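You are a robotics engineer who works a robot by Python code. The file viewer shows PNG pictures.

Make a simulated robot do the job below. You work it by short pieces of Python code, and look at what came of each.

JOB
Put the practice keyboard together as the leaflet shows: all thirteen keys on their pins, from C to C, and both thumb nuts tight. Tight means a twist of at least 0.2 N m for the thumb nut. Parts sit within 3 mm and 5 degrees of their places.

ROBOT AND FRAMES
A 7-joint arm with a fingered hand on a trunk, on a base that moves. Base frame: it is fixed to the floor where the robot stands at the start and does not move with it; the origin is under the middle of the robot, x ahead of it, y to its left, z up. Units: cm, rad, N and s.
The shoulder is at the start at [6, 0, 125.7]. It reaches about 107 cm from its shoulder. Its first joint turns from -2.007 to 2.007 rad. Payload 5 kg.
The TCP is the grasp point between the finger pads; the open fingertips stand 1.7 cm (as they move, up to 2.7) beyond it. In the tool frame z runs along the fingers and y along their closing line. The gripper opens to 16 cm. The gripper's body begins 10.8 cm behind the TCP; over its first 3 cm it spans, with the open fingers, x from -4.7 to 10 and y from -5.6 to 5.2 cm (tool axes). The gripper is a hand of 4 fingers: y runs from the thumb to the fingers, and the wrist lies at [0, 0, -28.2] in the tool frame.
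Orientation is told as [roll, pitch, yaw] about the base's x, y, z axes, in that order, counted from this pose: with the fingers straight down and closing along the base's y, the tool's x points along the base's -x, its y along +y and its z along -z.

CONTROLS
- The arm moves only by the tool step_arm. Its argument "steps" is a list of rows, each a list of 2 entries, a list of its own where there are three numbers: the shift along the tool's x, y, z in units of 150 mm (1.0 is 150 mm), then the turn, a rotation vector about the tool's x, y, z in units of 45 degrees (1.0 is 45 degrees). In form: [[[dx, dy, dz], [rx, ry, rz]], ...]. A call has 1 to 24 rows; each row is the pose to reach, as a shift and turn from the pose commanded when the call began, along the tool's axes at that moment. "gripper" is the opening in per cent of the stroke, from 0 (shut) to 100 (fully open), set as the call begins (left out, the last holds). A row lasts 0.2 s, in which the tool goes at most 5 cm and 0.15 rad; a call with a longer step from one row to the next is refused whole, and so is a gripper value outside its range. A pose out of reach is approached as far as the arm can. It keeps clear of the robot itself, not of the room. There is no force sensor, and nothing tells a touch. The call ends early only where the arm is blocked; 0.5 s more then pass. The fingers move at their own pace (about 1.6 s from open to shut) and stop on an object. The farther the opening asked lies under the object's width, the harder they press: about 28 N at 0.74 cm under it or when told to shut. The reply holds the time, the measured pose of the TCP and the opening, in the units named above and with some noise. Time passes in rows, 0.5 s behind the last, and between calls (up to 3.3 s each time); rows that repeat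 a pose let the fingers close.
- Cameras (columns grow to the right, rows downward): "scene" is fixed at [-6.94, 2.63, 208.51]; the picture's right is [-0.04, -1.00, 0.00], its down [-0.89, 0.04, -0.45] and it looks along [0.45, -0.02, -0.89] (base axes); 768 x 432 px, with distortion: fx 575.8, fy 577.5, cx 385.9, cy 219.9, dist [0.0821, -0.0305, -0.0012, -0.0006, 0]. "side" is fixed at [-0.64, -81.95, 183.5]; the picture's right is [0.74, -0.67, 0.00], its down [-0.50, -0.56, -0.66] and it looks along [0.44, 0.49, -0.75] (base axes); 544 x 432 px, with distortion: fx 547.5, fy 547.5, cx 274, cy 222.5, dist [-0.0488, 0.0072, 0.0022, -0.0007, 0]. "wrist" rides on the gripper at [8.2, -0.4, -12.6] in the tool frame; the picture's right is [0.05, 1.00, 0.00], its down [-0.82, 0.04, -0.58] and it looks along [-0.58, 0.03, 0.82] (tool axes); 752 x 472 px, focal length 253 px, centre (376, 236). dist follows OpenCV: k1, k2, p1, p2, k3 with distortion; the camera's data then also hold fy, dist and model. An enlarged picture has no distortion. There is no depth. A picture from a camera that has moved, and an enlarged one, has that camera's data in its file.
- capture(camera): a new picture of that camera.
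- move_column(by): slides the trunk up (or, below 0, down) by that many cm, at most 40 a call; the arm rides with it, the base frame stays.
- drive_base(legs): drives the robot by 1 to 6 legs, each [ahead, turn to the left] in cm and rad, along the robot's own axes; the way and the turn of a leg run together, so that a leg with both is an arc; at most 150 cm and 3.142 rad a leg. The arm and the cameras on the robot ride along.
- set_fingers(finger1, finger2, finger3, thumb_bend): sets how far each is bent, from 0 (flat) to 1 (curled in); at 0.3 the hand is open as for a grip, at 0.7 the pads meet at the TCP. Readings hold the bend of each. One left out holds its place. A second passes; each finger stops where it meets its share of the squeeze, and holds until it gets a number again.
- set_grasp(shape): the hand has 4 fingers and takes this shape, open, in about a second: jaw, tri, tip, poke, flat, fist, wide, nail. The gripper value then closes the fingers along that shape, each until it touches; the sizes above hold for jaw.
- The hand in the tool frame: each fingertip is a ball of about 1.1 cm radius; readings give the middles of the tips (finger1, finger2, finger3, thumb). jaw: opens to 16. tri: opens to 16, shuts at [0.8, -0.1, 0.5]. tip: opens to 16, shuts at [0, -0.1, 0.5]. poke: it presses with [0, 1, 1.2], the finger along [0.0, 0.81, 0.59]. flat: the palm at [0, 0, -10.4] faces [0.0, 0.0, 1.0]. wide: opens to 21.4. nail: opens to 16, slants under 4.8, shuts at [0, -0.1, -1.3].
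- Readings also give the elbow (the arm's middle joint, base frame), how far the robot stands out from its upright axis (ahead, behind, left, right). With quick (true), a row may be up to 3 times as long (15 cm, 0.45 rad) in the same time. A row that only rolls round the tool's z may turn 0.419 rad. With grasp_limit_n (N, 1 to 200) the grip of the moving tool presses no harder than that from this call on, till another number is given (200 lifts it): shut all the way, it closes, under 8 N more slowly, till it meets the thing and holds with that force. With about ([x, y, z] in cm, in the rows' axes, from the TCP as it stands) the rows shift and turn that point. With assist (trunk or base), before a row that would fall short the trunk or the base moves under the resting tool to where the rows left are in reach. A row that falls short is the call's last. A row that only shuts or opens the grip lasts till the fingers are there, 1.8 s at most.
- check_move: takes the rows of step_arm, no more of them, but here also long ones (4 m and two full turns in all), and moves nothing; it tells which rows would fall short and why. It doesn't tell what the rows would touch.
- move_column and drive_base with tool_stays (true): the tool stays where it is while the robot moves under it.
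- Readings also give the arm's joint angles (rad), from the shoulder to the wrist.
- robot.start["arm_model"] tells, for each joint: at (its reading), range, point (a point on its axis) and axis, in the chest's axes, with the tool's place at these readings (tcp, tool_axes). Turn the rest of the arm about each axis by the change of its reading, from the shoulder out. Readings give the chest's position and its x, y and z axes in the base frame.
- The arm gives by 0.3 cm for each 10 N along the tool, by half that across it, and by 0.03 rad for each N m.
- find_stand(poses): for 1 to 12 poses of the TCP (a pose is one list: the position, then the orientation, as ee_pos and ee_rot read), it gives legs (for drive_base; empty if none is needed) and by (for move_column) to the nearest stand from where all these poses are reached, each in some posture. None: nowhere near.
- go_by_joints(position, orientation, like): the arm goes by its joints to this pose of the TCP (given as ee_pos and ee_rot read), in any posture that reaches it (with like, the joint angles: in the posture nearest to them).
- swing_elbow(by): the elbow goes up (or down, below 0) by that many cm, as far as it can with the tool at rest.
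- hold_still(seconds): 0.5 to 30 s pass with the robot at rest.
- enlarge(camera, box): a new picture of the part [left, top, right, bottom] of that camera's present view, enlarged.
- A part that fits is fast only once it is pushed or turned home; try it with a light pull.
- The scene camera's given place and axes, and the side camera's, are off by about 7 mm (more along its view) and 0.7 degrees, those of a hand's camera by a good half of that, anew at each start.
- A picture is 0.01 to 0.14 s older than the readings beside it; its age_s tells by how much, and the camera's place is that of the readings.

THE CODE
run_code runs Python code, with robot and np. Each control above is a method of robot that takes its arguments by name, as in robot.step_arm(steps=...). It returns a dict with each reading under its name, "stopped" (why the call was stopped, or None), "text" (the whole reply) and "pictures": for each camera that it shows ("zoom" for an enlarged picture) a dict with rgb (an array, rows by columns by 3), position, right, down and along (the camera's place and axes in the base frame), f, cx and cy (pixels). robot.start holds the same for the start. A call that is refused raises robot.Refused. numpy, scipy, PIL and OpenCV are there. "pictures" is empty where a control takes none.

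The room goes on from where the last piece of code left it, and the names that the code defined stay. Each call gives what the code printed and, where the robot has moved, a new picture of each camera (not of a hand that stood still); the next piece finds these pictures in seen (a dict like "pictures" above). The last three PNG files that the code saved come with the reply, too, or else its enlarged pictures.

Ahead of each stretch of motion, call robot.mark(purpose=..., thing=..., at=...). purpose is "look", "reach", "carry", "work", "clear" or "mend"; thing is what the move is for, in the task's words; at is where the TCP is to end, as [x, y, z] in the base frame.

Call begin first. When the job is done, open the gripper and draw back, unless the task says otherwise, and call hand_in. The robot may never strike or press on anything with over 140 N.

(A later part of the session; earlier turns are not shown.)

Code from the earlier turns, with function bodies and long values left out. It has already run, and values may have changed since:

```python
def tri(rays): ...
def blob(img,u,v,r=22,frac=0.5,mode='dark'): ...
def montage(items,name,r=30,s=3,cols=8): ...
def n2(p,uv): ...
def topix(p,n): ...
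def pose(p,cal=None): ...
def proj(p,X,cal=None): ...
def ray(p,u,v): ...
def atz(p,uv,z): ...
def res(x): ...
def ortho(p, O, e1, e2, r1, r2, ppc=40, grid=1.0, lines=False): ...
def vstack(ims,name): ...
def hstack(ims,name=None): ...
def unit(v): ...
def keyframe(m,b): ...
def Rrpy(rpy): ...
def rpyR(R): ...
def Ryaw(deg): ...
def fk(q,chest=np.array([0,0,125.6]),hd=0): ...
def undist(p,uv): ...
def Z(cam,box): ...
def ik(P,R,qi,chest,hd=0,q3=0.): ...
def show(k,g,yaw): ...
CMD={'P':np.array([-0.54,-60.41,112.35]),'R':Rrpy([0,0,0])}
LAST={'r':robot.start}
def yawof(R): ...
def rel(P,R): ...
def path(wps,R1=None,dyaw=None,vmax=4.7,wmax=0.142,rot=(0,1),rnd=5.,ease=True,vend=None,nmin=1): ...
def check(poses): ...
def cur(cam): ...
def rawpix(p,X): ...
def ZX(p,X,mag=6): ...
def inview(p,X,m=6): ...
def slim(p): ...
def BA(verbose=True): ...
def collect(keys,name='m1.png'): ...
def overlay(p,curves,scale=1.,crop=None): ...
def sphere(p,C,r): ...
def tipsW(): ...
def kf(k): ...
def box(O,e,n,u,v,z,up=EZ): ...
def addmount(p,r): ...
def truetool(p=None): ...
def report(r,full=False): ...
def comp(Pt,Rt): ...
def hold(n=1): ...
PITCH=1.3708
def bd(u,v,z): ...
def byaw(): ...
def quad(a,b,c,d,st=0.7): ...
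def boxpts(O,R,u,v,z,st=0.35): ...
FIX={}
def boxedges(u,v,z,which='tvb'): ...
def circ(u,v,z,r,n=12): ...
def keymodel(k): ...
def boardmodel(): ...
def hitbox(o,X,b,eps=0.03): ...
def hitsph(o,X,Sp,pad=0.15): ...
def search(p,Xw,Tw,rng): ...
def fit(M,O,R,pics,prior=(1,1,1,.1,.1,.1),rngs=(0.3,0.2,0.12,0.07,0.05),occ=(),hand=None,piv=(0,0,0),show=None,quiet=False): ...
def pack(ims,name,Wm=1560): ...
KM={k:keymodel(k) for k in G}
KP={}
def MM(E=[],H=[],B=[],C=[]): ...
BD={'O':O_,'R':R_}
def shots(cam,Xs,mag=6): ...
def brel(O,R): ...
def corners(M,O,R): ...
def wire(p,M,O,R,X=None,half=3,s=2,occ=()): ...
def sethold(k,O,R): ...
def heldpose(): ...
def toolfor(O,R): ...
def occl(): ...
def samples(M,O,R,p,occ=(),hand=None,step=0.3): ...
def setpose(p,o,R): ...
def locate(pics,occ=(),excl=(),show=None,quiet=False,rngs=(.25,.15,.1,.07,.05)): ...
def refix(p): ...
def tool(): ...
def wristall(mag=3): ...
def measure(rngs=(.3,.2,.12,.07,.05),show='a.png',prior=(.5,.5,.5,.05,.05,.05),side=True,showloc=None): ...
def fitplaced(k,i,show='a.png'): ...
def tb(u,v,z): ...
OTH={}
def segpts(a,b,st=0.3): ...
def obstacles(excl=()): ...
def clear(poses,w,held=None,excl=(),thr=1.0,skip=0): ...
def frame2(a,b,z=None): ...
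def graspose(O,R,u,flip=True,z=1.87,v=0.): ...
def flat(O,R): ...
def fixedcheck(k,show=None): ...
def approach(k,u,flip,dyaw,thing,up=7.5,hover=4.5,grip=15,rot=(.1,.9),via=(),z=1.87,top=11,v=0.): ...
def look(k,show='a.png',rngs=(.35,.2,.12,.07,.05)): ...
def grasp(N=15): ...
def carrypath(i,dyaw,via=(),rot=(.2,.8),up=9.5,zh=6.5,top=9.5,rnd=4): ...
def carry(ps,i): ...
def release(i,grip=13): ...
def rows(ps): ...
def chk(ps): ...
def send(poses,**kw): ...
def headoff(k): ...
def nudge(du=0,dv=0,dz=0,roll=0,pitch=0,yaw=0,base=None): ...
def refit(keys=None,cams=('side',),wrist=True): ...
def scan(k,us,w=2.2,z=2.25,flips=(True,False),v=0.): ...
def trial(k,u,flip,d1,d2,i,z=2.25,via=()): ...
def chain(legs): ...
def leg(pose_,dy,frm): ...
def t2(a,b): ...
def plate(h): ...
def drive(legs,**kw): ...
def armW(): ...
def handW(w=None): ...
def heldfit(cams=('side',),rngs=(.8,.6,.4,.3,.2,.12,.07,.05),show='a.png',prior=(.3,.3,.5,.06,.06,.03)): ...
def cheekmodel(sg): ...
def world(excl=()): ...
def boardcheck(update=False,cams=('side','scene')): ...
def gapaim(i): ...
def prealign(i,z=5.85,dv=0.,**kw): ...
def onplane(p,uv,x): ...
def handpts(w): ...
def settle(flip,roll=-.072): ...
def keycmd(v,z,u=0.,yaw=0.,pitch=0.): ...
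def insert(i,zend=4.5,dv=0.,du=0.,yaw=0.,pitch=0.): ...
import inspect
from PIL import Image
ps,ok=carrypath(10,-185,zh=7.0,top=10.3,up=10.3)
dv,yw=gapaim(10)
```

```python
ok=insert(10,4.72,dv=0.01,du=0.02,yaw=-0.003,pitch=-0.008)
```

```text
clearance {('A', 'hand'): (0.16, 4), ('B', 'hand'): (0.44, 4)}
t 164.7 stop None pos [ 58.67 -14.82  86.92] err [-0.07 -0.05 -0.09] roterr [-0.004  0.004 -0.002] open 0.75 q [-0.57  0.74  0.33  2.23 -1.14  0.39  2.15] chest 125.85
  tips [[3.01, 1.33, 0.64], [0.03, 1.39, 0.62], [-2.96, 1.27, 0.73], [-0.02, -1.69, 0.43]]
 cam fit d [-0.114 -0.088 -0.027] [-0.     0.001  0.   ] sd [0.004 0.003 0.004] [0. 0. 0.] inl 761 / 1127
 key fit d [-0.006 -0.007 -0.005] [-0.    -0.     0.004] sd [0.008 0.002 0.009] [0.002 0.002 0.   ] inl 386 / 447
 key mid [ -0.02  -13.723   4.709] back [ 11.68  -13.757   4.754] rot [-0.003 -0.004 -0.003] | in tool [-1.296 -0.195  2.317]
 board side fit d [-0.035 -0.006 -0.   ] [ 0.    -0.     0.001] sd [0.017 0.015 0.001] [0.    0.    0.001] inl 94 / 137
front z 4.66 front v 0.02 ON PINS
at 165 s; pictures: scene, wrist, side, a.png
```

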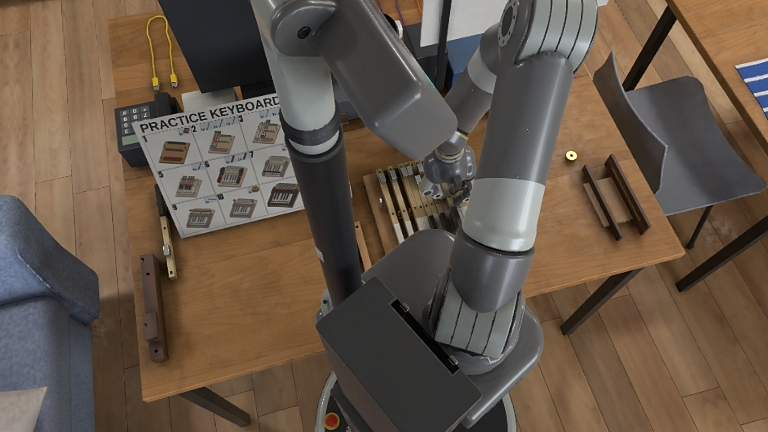

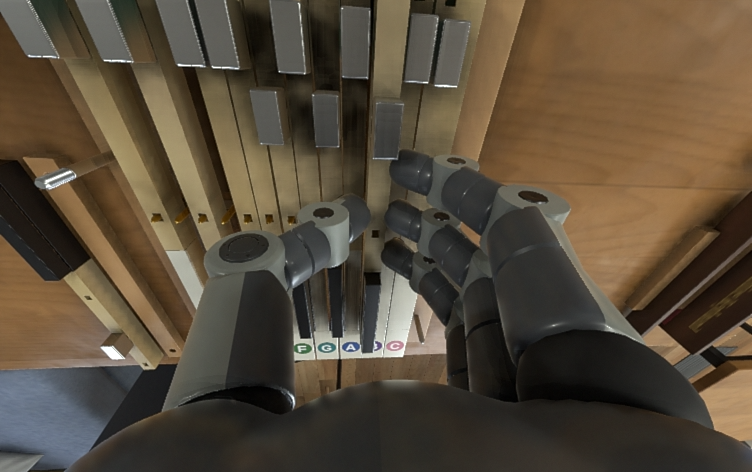

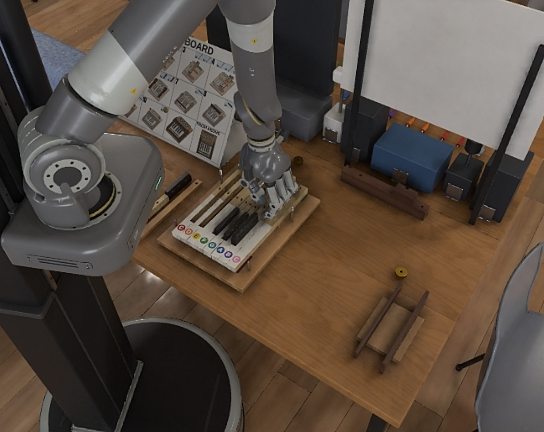

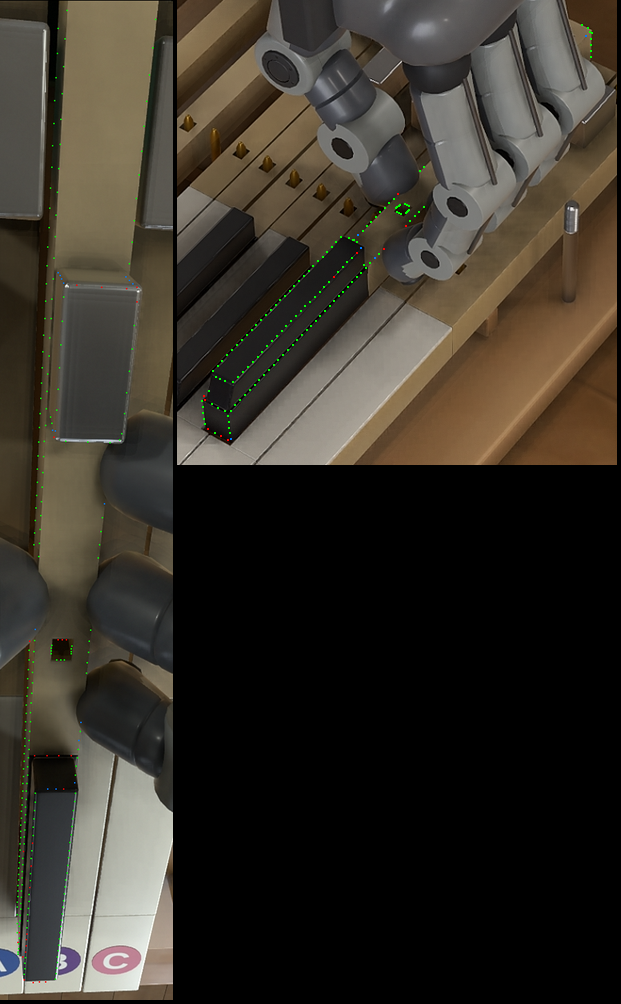

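```python
release(10,grip=13)
```

```text
t 166.2 stop None pos [ 58.67 -14.84  86.92] err [-0.07 -0.08 -0.09] roterr [-0.004  0.003 -0.003] open 2.32 q [-0.57  0.74  0.33  2.23 -1.14  0.39  2.15] chest 125.84
  tips [[2.93, 1.94, 0.59], [-0.02, 2.07, 0.7], [-2.97, 2.07, 0.55], [-0.05, -2.36, 0.44]]
fit d [-0.    -0.021  0.045] [-0.007 -0.001  0.002] sd [0.009 0.002 0.013] [0.002 0.002 0.   ] inl 308 / 373
placed k4 [ 0.001 -0.033  3.025] [-0.007 -0.001  0.002]
at 166 s; pictures: scene, wrist, side, c.png
```

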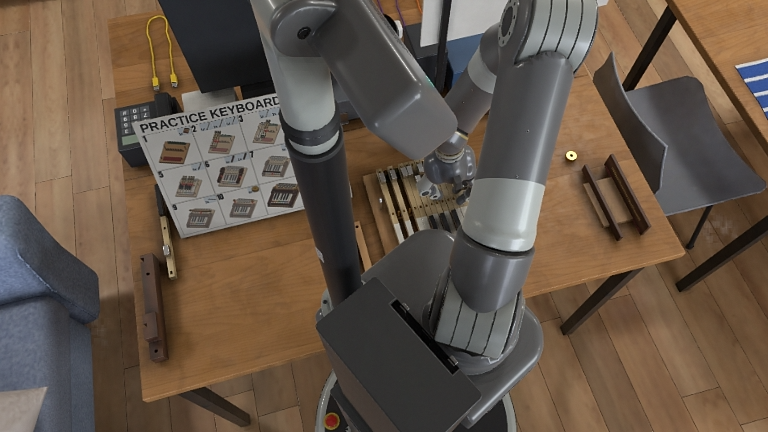

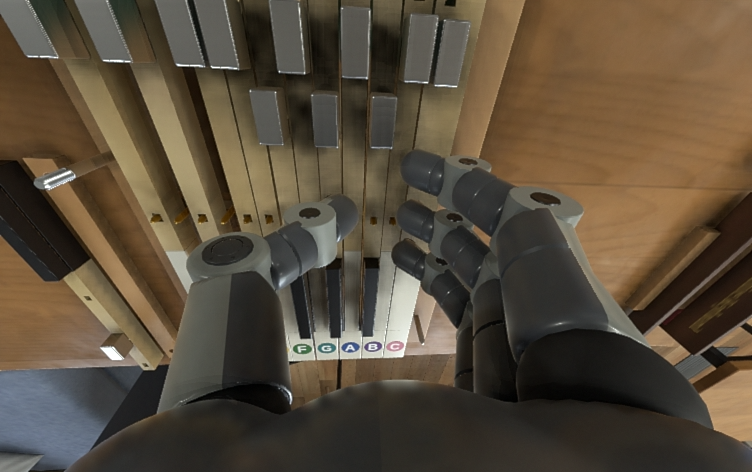

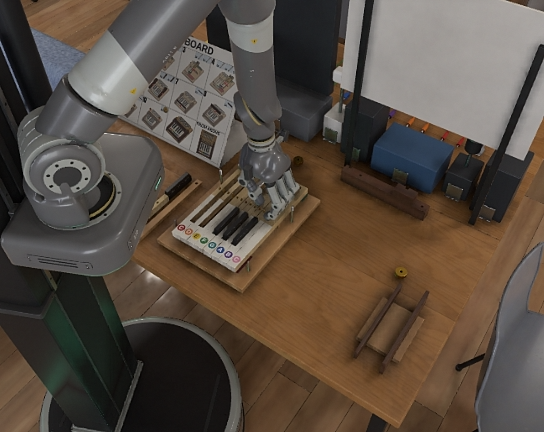

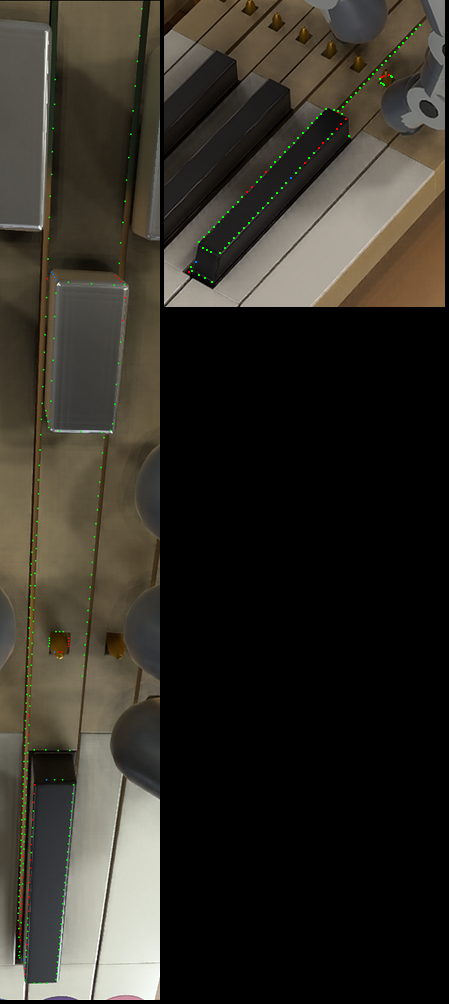

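```python
fixedcheck('k2')
print(KM['rail']['B'],OTH['rail'][0],yawof(OTH['rail'][1]), KP['k2'][1].T@(OTH['rail'][0]-KP['k2'][0]))
for z in (2.3,2.6,3.0,3.3):
    print(z);scan('k2',[-7.5,-6,-1.3,1.2,4,6.5,9.5],w=2.1,z=z)
g,Rg=graspose(*flat(*KP['k2']),-7.5,False,3.3);print(g,yawof(Rg),yawof(CMD['R']))
ps=path([CMD['P']+[0,0,7.5],g+[0,0,11],g+[0,0,4.5],g],Rg,dyaw=0,rot=(.1,.9),rnd=4);print(chk(ps));clear(ps,2.1,excl=['k2'])
print({k:np.round(v,1) for k,v in FIX.items()})
```

```text
k2 fixed cams fit d [0.015 0.009 0.   ] [0.003 0.    0.002] sd [0.016 0.012 0.01 ] [0.004 0.001 0.002] inl 194 / 441
[((-1.2, 23.0), (-0.95, 0.95), (0, 1.0))] [31.92   2.318 79.911] -167.08736281554687 [10.305  3.051 -0.067]
2.3
k2 flip True [(-7.5, -0.87, 'rail'), (-6, -0.87, 'rail'), (-1.3, -0.86, 'rail'), (1.2, -0.86, 'rail'), (4, -0.87, 'rail'), (6.5, -0.87, 'rail'), (9.5, -2.92, 'mount')]
k2 flip False [(-7.5, -0.55, 'rail'), (-6, -0.55, 'rail'), (-1.3, -0.54, 'rail'), (1.2, -0.54, 'rail'), (4, -0.55, 'rail'), (6.5, -0.55, 'rail'), (9.5, -1.66, 'mount')]
2.6
k2 flip True [(-7.5, -0.57, 'rail'), (-6, -0.57, 'rail'), (-1.3, -0.57, 'rail'), (1.2, -0.57, 'rail'), (4, -0.57, 'rail'), (6.5, -0.57, 'rail'), (9.5, -2.91, 'mount')]
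k2 flip False [(-7.5, -0.25, 'rail'), (-6, -0.25, 'rail'), (-1.3, -0.25, 'rail'), (1.2, -0.25, 'rail'), (4, -0.25, 'rail'), (6.5, -0.25, 'rail'), (9.5, -1.65, 'mount')]
3.0
k2 flip True [(-7.5, -0.17, 'rail'), (-6, -0.17, 'rail'), (-1.3, -0.17, 'rail'), (1.2, -0.17, 'rail'), (4, -0.17, 'rail'), (6.5, -0.21, 'mount'), (9.5, -2.92, 'mount')]
k2 flip False [(-7.5, 0.15, 'rail'), (-6, 0.15, 'rail'), (-1.3, 0.15, 'rail'), (1.2, 0.15, 'rail'), (4, 0.15, 'rail'), (6.5, 0.15, 'rail'), (9.5, -1.66, 'mount')]
3.3
k2 flip True [(-7.5, 0.13, 'rail'), (-6, 0.13, 'rail'), (-1.3, 0.13, 'rail'), (1.2, 0.13, 'rail'), (4, 0.13, 'rail'), (6.5, -0.21, 'mount'), (9.5, -2.92, 'mount')]
k2 flip False [(-7.5, 0.45, 'rail'), (-6, 0.45, 'rail'), (-1.3, 0.45, 'rail'), (1.2, 0.45, 'rail'), (4, 0.45, 'rail'), (6.5, 0.26, 'mount'), (9.5, -1.64, 'mount')]
[48.611  9.182 83.218] -167.05662659848633 -166.36892213033664
every row is in reach
clearance {('k4', 'hand'): (0.96, 1), ('pins', 'hand'): (0.55, 1), ('rail', 'hand'): (0.45, 11)}
{'leafTR': array([ 76.4,  11.3, 106.3]), 'leafTL': array([ 67.3,  52.7, 106.1]), 'leafBR': array([61.7,  8.1, 80.8]), 'leafBL': array([52.2, 48.9, 80.8]), 'legfoot': array([ 88. , -14.7,  80.2]), 'leg2': array([ 97.7, -50.6,  78.4])}
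at 166 s; pictures: scene, wrist, side, 2250_zoom.png, 2252_zoom.png, 2253_zoom.png
```

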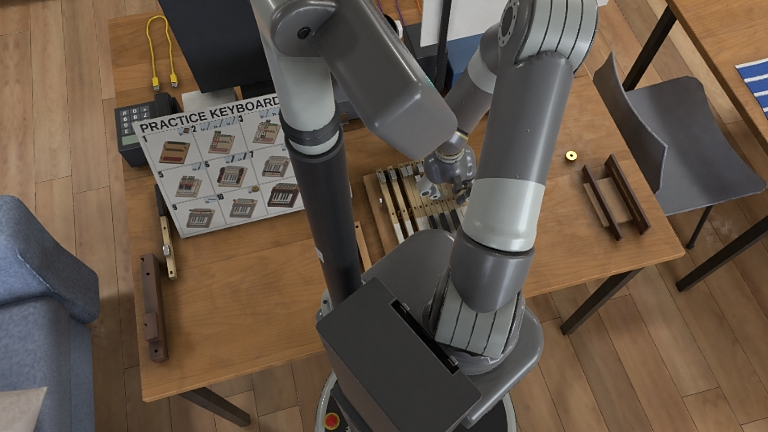

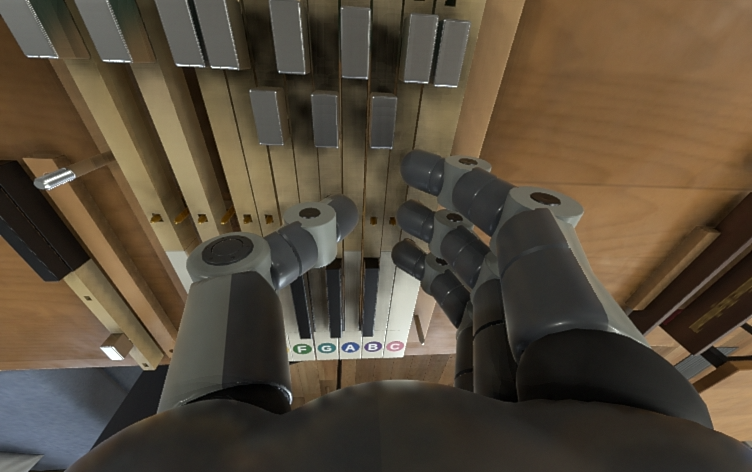

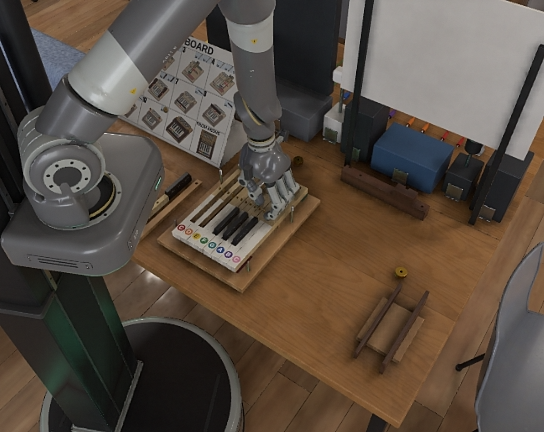

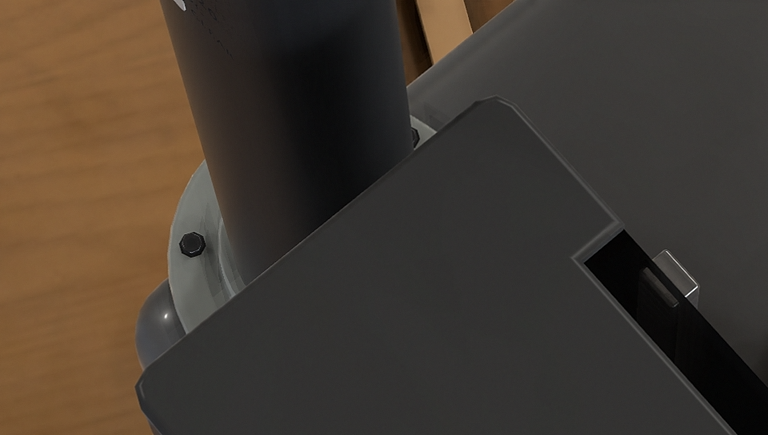

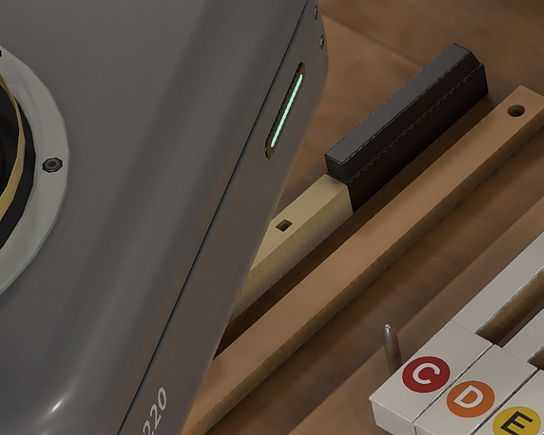

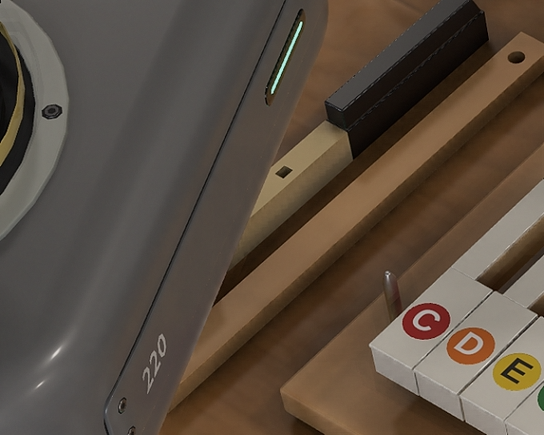

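```python
approach('k2',-6.9,False,0,'black key',z=3.2,grip=13,up=7.5,top=10,hover=4.0)
```

```text
clearance {('k4', 'hand'): (0.95, 1), ('pins', 'hand'): (0.55, 1), ('rail', 'hand'): (0.35, 11)}
10 every row is in reach
t 168.7 stop None pos [48.07  9.09 86.95] err [ 0.05  0.04 -0.17] roterr [-0.003  0.001 -0.002] open 2.08 q [-1.24  0.72  0.33  2.31 -1.13  0.37  2.86] chest 125.79
  tips [[2.93, 1.94, 0.59], [-0.02, 2.07, 0.7], [-2.97, 2.07, 0.55], [-0.05, -2.36, 0.44]]
 cam fit d [ 0.039 -0.142  0.09 ] [-0.001  0.001 -0.   ] sd [0.009 0.016 0.027] [0.001 0.001 0.001] inl 364 / 499
 key fit d [-0.048  0.052 -0.014] [-0.     0.002 -0.002] sd [0.01  0.004 0.014] [0.002 0.001 0.   ] inl 297 / 395
 true-cmd [-0.023  0.168 -0.256] [-0.002  0.001 -0.001]
at 169 s; pictures: scene, wrist, side, a.png
```

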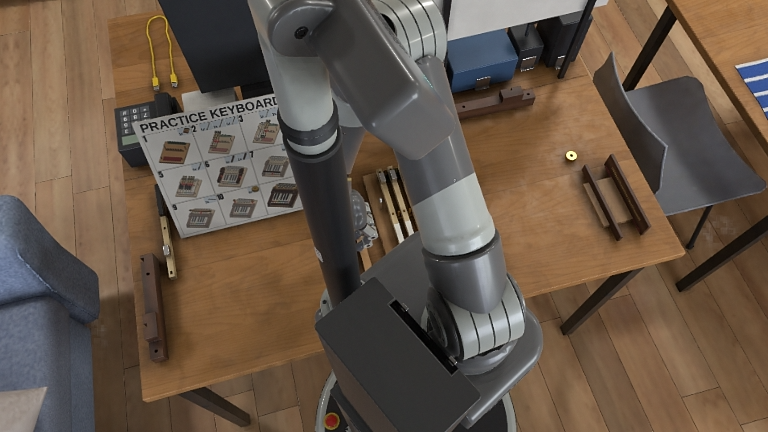

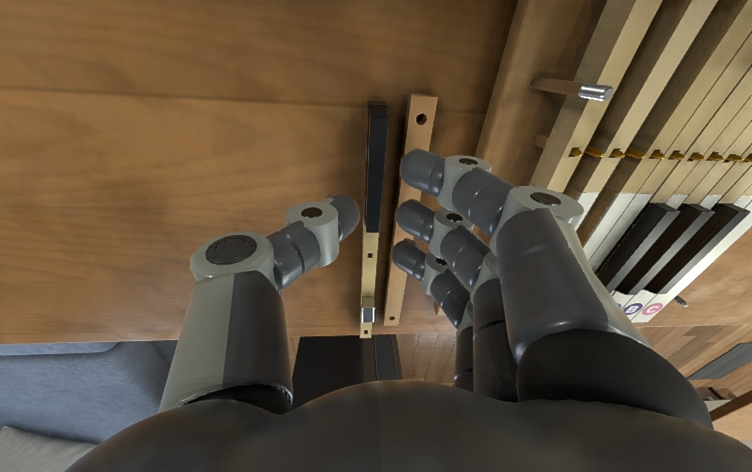

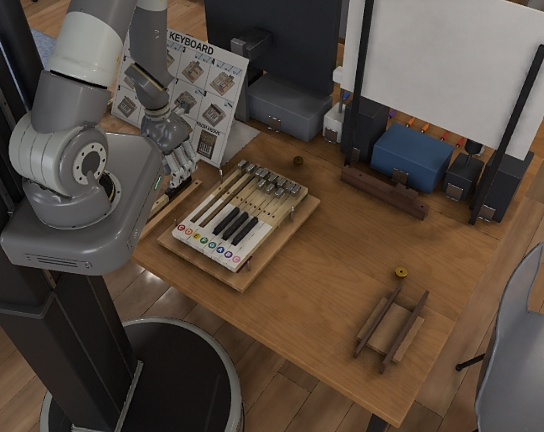

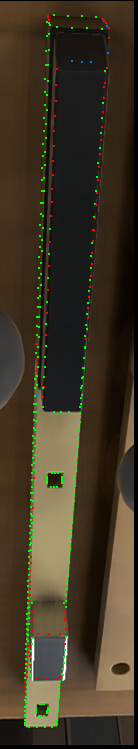

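```python
RAILPIC=[refix(p) for p in shots('wrist',corners(KM['rail'],*OTH['rail']),4)]
Image.fromarray(RAILPIC[0]['rgb']).save('b.png')
grasp(24);settle(False)
ps,ok=carrypath(1,180,zh=7.0,top=10.3,up=10.0);print(ok)
```

```text
t 169.7 stop None pos [48.06  8.81 83.27] err [-0.05 -0.02 -0.1 ] roterr [-0.003  0.002 -0.001] open 2.08 q [-1.44  0.79  0.12  2.28 -1.02  0.2   2.88] chest 125.76
  tips [[2.93, 1.94, 0.59], [-0.02, 2.07, 0.7], [-2.97, 2.07, 0.55], [-0.05, -2.36, 0.44]]
t 170.8 stop None pos [48.04  8.78 83.21] err [-0.07 -0.05 -0.16] roterr [-0.005  0.001 -0.001] open 0.73 q [-1.44  0.79  0.12  2.28 -1.02  0.2   2.88] chest 125.75
  tips [[2.99, 1.35, 0.57], [0.03, 1.36, 0.62], [-2.95, 1.25, 0.57], [-0.01, -1.59, 0.36]]
 cam fit d [ 0.003 -0.07   0.015] [-0.     0.001  0.001] sd [0.008 0.02  0.026] [0.001 0.001 0.001] inl 236 / 364
 key fit d [-0.004  0.094 -0.004] [-0.002  0.003 -0.01 ] sd [0.01  0.005 0.014] [0.003 0.001 0.   ] inl 268 / 339
 in tool [-6.8   -0.36   3.273] [-0.07  -0.002 -0.01 ] true-cmd [-0.089  0.017 -0.174]
clearance {('rail', 'hand'): (1.14, 1), ('rail', 'held'): (1.19, 1), ('mount', 'hand'): (-1.07, 26), ('D', 'held'): (0.72, 26), ('C1', 'held'): (0.74, 26)}
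26 would fall short: row 23, 24 (row 23: the arm would meet the robot's body; short by 2.3 cm and 0.0 rad; another posture of the arm reaches the last pose; with assist the robot looks for a place from which the rows are in reach)
False
at 171 s; pictures: scene, wrist, side, b.png, a.png
```

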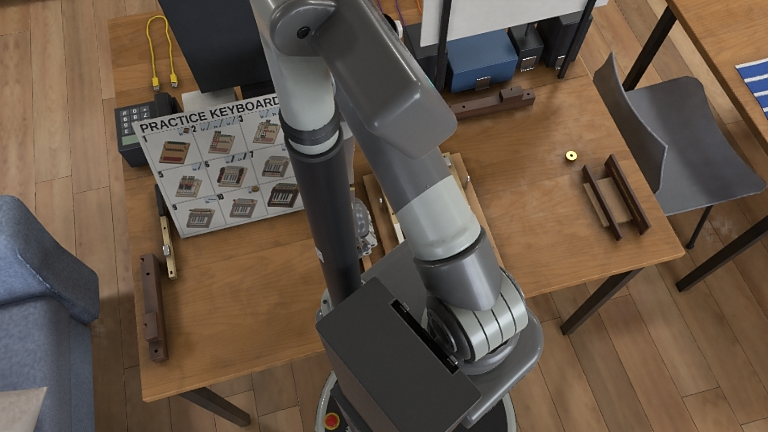

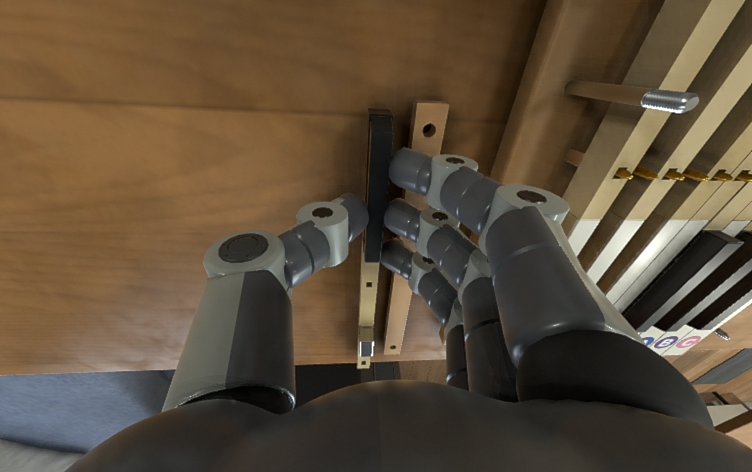

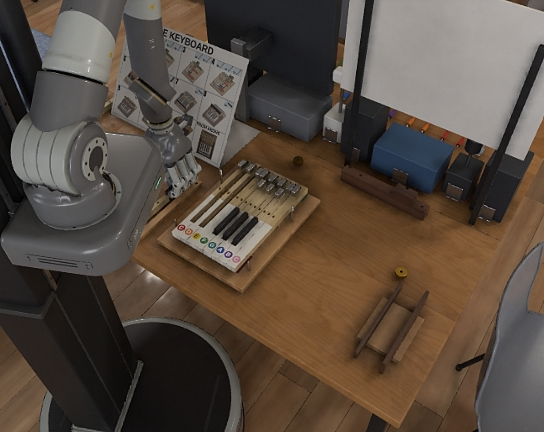

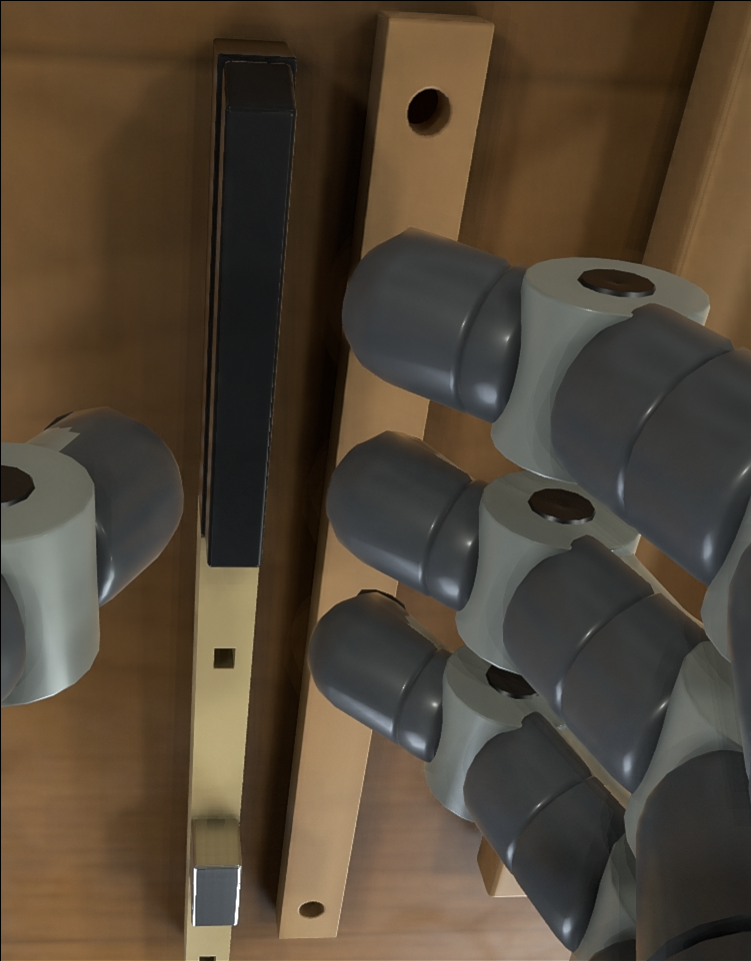

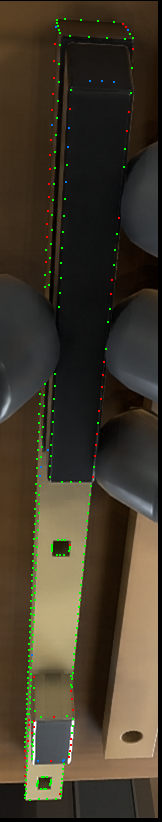

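```python
g,Rg=toolfor(bd(0,-PITCH*1,4.0),BD['R'])
robot.mark(purpose='carry',thing='black key',at=list(g))
send(path([CMD['P']+[0,0,9.5]]))
P0=CMD['P'].copy()
r=drive([[0,1.0]],tool_stays=True);print(CMD['P']-P0);print(r['text'])
print([ (j['range']) for j in robot.start['arm_model']['joints']] if 'joints' in robot.start['arm_model'] else robot.start['arm_model'])
```

```text
t 172.1 stop None pos [47.97  8.78 92.75] err [-0.14 -0.05 -0.12] roterr [-0.005 -0.     0.001] open 0.7 q [-1.25  0.53  0.32  2.36 -0.77  0.43  2.49] chest 125.74
  tips [[2.99, 1.35, 0.57], [0.03, 1.36, 0.62], [-2.95, 1.25, 0.57], [-0.05, -1.47, 0.4]]
drive None [14.57, -7.04, 0.094] [14.4, -6.97, 125.75] pos [47.918  8.807 92.736] yaw -166.83782547148363
[-0.052  0.029 -0.019]
time: 181.0
ee_pos: [47.84, 8.84, 92.7]
ee_rot: [0.066, 0.0, -2.913]
opening: 0.64
shape: jaw
bend: [0.69, 0.69, 0.69, 0.68]
fingertips: [[2.99, 1.35, 0.57], [0.03, 1.36, 0.62], [-2.95, 1.25, 0.57], [-0.06, -1.68, 0.37]]
joint angles: [-0.363, 0.461, 0.099, 2.494, -0.543, 0.269, 2.29]
elbow: [38.68, 3.26, 158.47]
trunk travel left (down, up): [-86.6, 12.4]
robot x, y, heading: [14.57, -7.04, 0.094]
stands out: [45.4, 30.2, 34.5, 34.5]
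chest position: [14.4, -6.97, 125.75]
chest axes: [[0.9951, 0.0986, -0.0001], [-0.0986, 0.9951, -0.0002], [0.0001, 0.0002, 1.0]]
{'at': [1.33849, 0.62378, -0.49166, 1.49645, -0.048, 1.29486, 2.45638], 'range': [[-1.95477, 1.95477], [-0.31416, 2.70526], [-2.56563, 2.56563], [0.03491, 2.56563], [-2.86234, 2.86234], [-2.86234, 2.86234], [-3.00197, 3.00197]], 'point': [[6.0, 0.02, -9.99], [6.0, 0.02, 0.01], [7.56, -6.58, 9.43], [10.04, -25.15, 29.38], [7.08, -37.78, 27.03], [-0.51, -60.37, 14.92], [-0.52, -60.38, 7.92]], 'axis': [[0.0, -0.0001, -1.0], [0.9731, 0.2302, 0.0], [0.1344, -0.5682, 0.8118], [0.9461, -0.17, -0.2757], [-0.2839, -0.8451, -0.4531], [0.6698, -0.5487, -0.5003], [-0.0012, -0.0012, -1.0]], 'slides': [False, False, False, False, False, False, False], 'tcp': [-0.54, -60.41, -13.25], 'tool_axes': [[-1.0, 0.0001, 0.0012], [0.0001, 1.0, -0.0012], [-0.0012, -0.0012, -1.0]]}
at 181 s; pictures: scene, wrist, side
```

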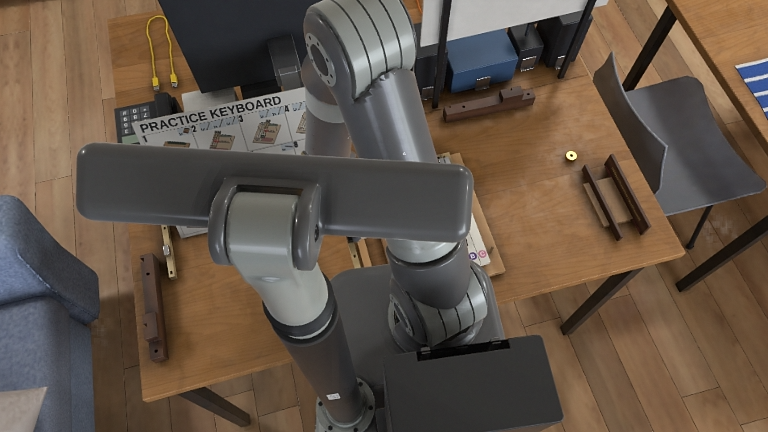

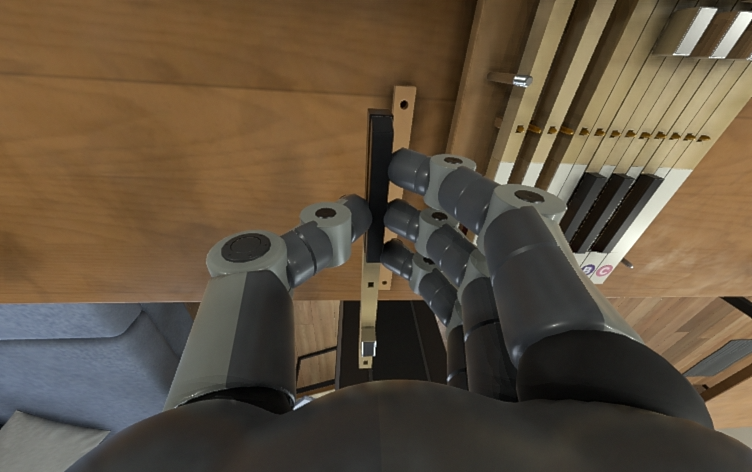

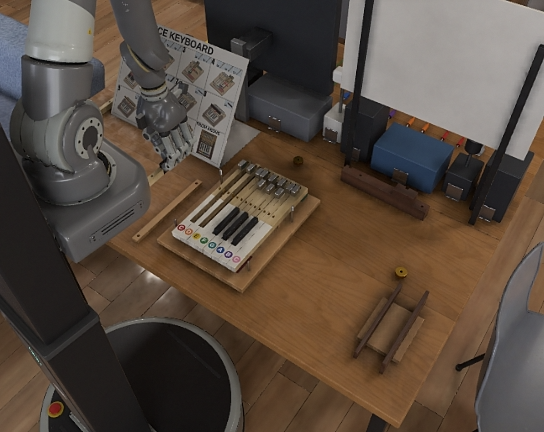

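```python
def column(by,**kw):
    P,R=truetool();eP=CMD['R'].T@(P-CMD['P']);eR=CMD['R'].T@R
    r=robot.move_column(by=by,**kw);LAST['r']=r;P1,R1=truetool(cur('wrist'))
    if not kw.get('tool_stays'): CMD['P']=CMD['P']+[0,0,by]
    print('column',r['stopped'],r['chest position'],'true-cmd',P1-CMD['P'],'before',CMD['R']@eP,r['joint angles']);return r
g,Rg=toolfor(bd(0,-PITCH,7.0),BD['R'])
ps=path([g+[0,0,3.0],g],Rg,dyaw=180,rot=(0,.8),rnd=3);print(g,len(ps),chk(ps));clear(ps,1.0,held='k2',thr=1.5)
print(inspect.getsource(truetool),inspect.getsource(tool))
```

```text
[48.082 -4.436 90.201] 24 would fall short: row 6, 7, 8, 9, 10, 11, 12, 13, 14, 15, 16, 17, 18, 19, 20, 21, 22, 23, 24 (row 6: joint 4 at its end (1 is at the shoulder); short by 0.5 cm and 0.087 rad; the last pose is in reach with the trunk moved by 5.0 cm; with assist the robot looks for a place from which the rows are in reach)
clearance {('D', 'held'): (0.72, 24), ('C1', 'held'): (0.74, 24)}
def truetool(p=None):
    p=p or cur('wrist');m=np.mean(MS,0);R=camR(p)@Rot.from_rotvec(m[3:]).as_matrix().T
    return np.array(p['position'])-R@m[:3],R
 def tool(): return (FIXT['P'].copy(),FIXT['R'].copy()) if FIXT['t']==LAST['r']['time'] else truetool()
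at 181 s; pictures: scene, wrist, side
```

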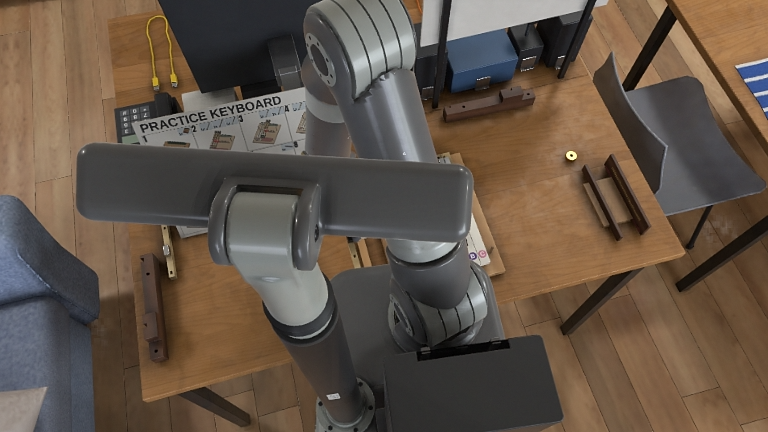

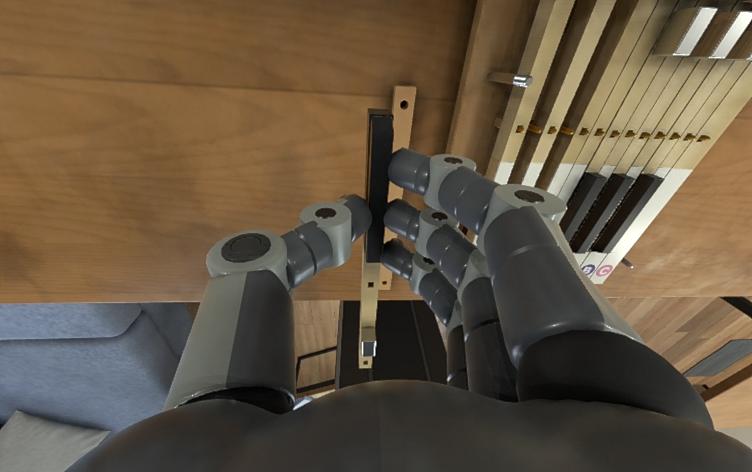

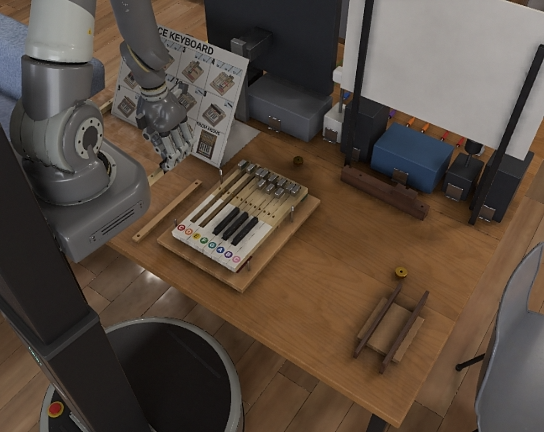

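```python
column(11.5,tool_stays=True)
g,Rg=toolfor(bd(0,-PITCH,7.0),BD['R'])
ps=path([g+[0,0,3.0],g],Rg,dyaw=180,rot=(0,.8),rnd=3);t=chk(ps);print(g,len(ps),t);c=clear(ps,1.0,held='k2',thr=1.5)
if 'every row' in t and c>.3:
    send(ps);O,R=measure(rngs=(.4,.3,.2,.12,.07,.05));dv,yw=gapaim(1)
```

```text
column None [14.42, -6.79, 137.08] true-cmd [-0.093 -0.07  -0.266] before [-0.142 -0.052 -0.119] [-0.597, 0.84, -0.131, 2.393, -0.517, -0.084, 2.506]
[48.082 -4.436 90.201] 24 every row is in reach
clearance {('D', 'held'): (0.72, 24), ('C1', 'held'): (0.74, 24)}
t 188.5 stop None pos [47.89 -4.62 90.13] err [-0.19 -0.19 -0.07] roterr [-0.005  0.    -0.009] open 0.58 q [-0.98  1.48 -0.88  2.45 -0.69 -1.34  0.26] chest 137.62
  tips [[2.99, 1.35, 0.57], [0.03, 1.15, 0.73], [-2.98, 1.26, 0.64], [-0.06, -1.68, 0.37]]
 cam fit d [ 0.074 -0.027  0.137] [-0.     0.001 -0.001] sd [0.005 0.003 0.006] [0. 0. 0.] inl 610 / 1042
 key fit d [ 0.017  0.078 -0.065] [-0.013  0.018  0.007] sd [0.008 0.002 0.008] [0.002 0.001 0.   ] inl 469 / 599
 key mid [-0.318 -1.5    6.725] back [11.379 -1.523  6.503] rot [-0.017  0.019 -0.002] | in tool [-6.785 -0.31   3.341]
 board side fit d [-0.034  0.014 -0.   ] [ 0.    -0.     0.002] sd [0.018 0.016 0.001] [0.    0.    0.001] inl 79 / 122
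neighbours [[-0.02, -0.0, 0.02], [0.03, 0.04, 0.04]] aim 0.017 0.0011
at 188 s; pictures: scene, wrist, side, a.png
```

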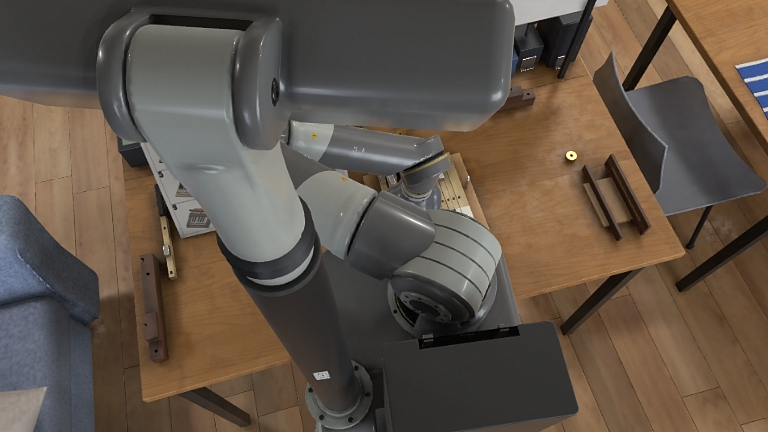

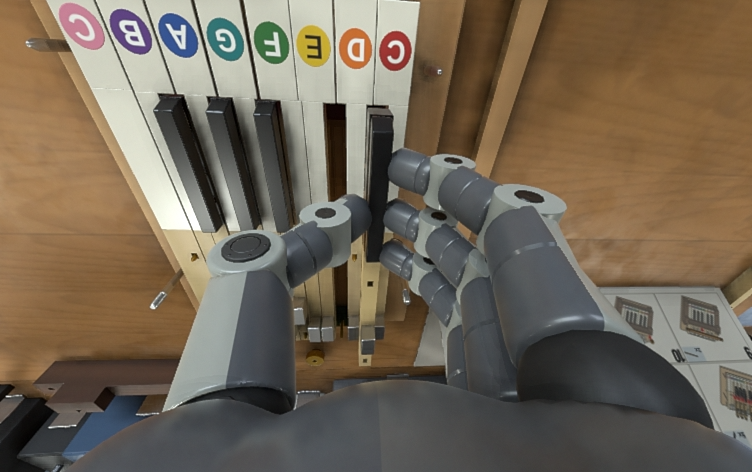

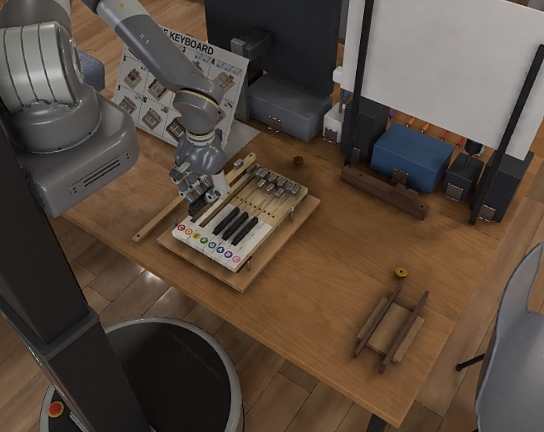

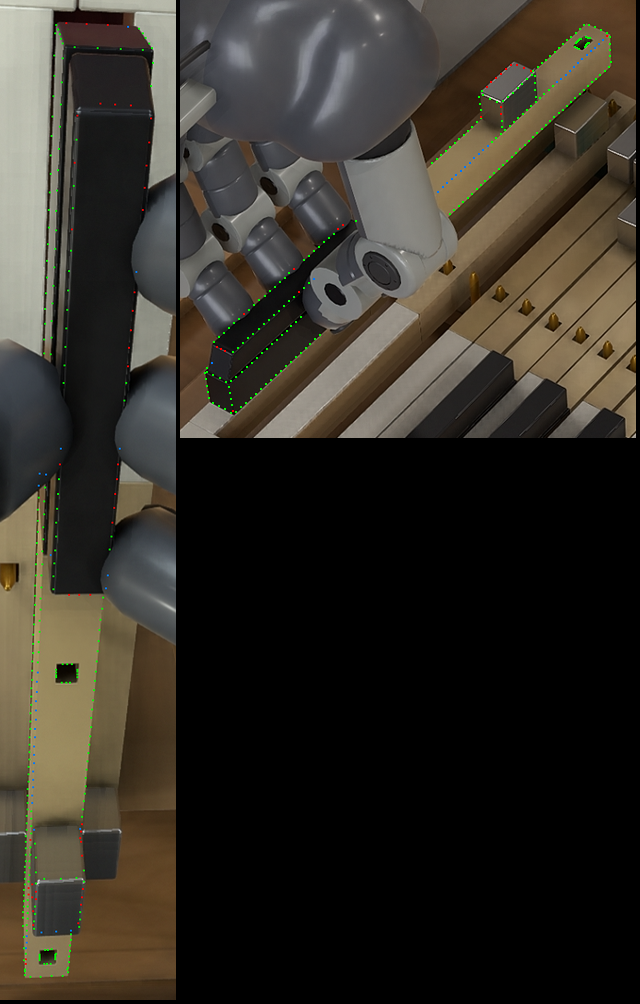

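```python
O,R=prealign(1,dv=dv,yaw=yw,u=0.0);print(LAST['r']['elbow'])
```

```text
t 189.3 stop None pos [48.24 -4.3  89.02] err [-0.08  0.01 -0.18] roterr [-0.008 -0.004 -0.002] open 0.58 q [-0.97  1.49 -0.85  2.43 -0.64 -1.35  0.23] chest 137.61
  tips [[2.99, 1.35, 0.57], [0.03, 1.15, 0.73], [-2.98, 1.26, 0.64], [-0.06, -1.68, 0.37]]
 cam fit d [ 0.09   0.082 -0.151] [-0.    -0.001  0.002] sd [0.005 0.003 0.006] [0. 0. 0.] inl 659 / 1059
 key fit d [-0.01  -0.     0.001] [-0.004 -0.001 -0.   ] sd [0.008 0.002 0.008] [0.002 0.001 0.   ] inl 471 / 598
 key mid [ 0.133 -1.287  6.042] back [11.833 -1.225  6.071] rot [-0.009 -0.003  0.005] | in tool [-6.776 -0.318  3.34 ]
 board side fit d [-0.033  0.01  -0.   ] [ 0.    -0.     0.002] sd [0.017 0.016 0.001] [0.    0.    0.001] inl 80 / 122
[41.71, 26.43, 138.27]
at 189 s; pictures: scene, wrist, side, a.png
```

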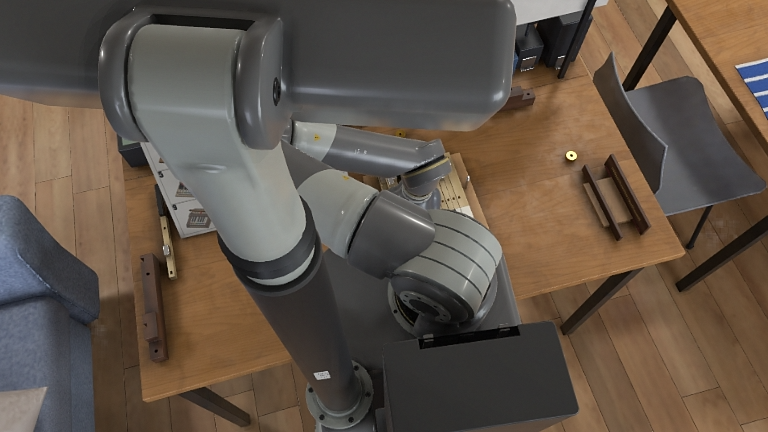

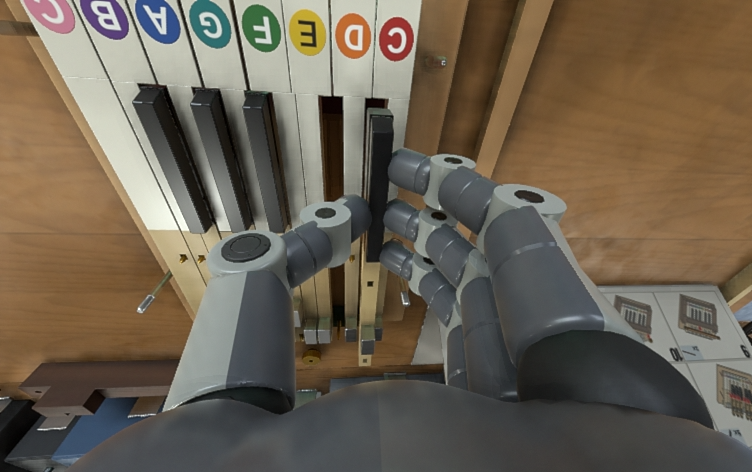

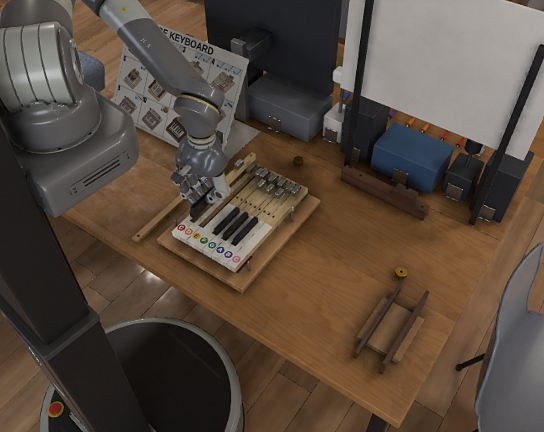

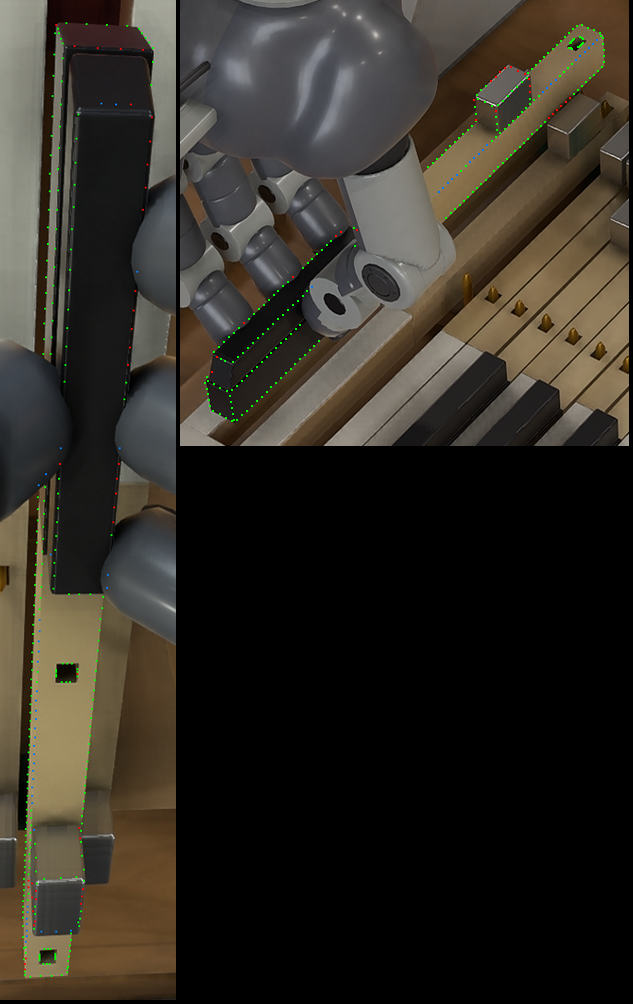

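```python
ok=insert(1,4.1,dv=0.01,du=0.0,yaw=0.0,pitch=-0.004)
```

```text
clearance {('D', 'hand'): (0.36, 4)}
t 190.6 stop None pos [48.09 -4.43 87.09] err [-0.1  -0.02 -0.15] roterr [-0.004 -0.002  0.001] open 0.58 q [-0.94  1.51 -0.83  2.42 -0.62 -1.36  0.21] chest 136.57
  tips [[2.99, 1.35, 0.57], [0.03, 1.15, 0.73], [-3.02, 1.11, 0.51], [-0.06, -1.68, 0.37]]
 cam fit d [ 0.097  0.028 -0.026] [ 0.001 -0.001  0.001] sd [0.005 0.003 0.005] [0. 0. 0.] inl 639 / 1071
 key fit d [-0.007 -0.055  0.002] [-0.026 -0.002 -0.006] sd [0.009 0.003 0.009] [0.004 0.001 0.   ] inl 366 / 438
 key mid [-0.045 -1.389  3.995] back [11.655 -1.408  4.053] rot [-0.022 -0.005 -0.002] | in tool [-6.772 -0.418  3.328]
 board side fit d [-0.038  0.009 -0.   ] [ 0.    -0.     0.002] sd [0.018 0.017 0.001] [0.    0.    0.001] inl 78 / 122
front z 3.94 front v 0.0 ON PINS
at 191 s; pictures: scene, wrist, side, a.png
```

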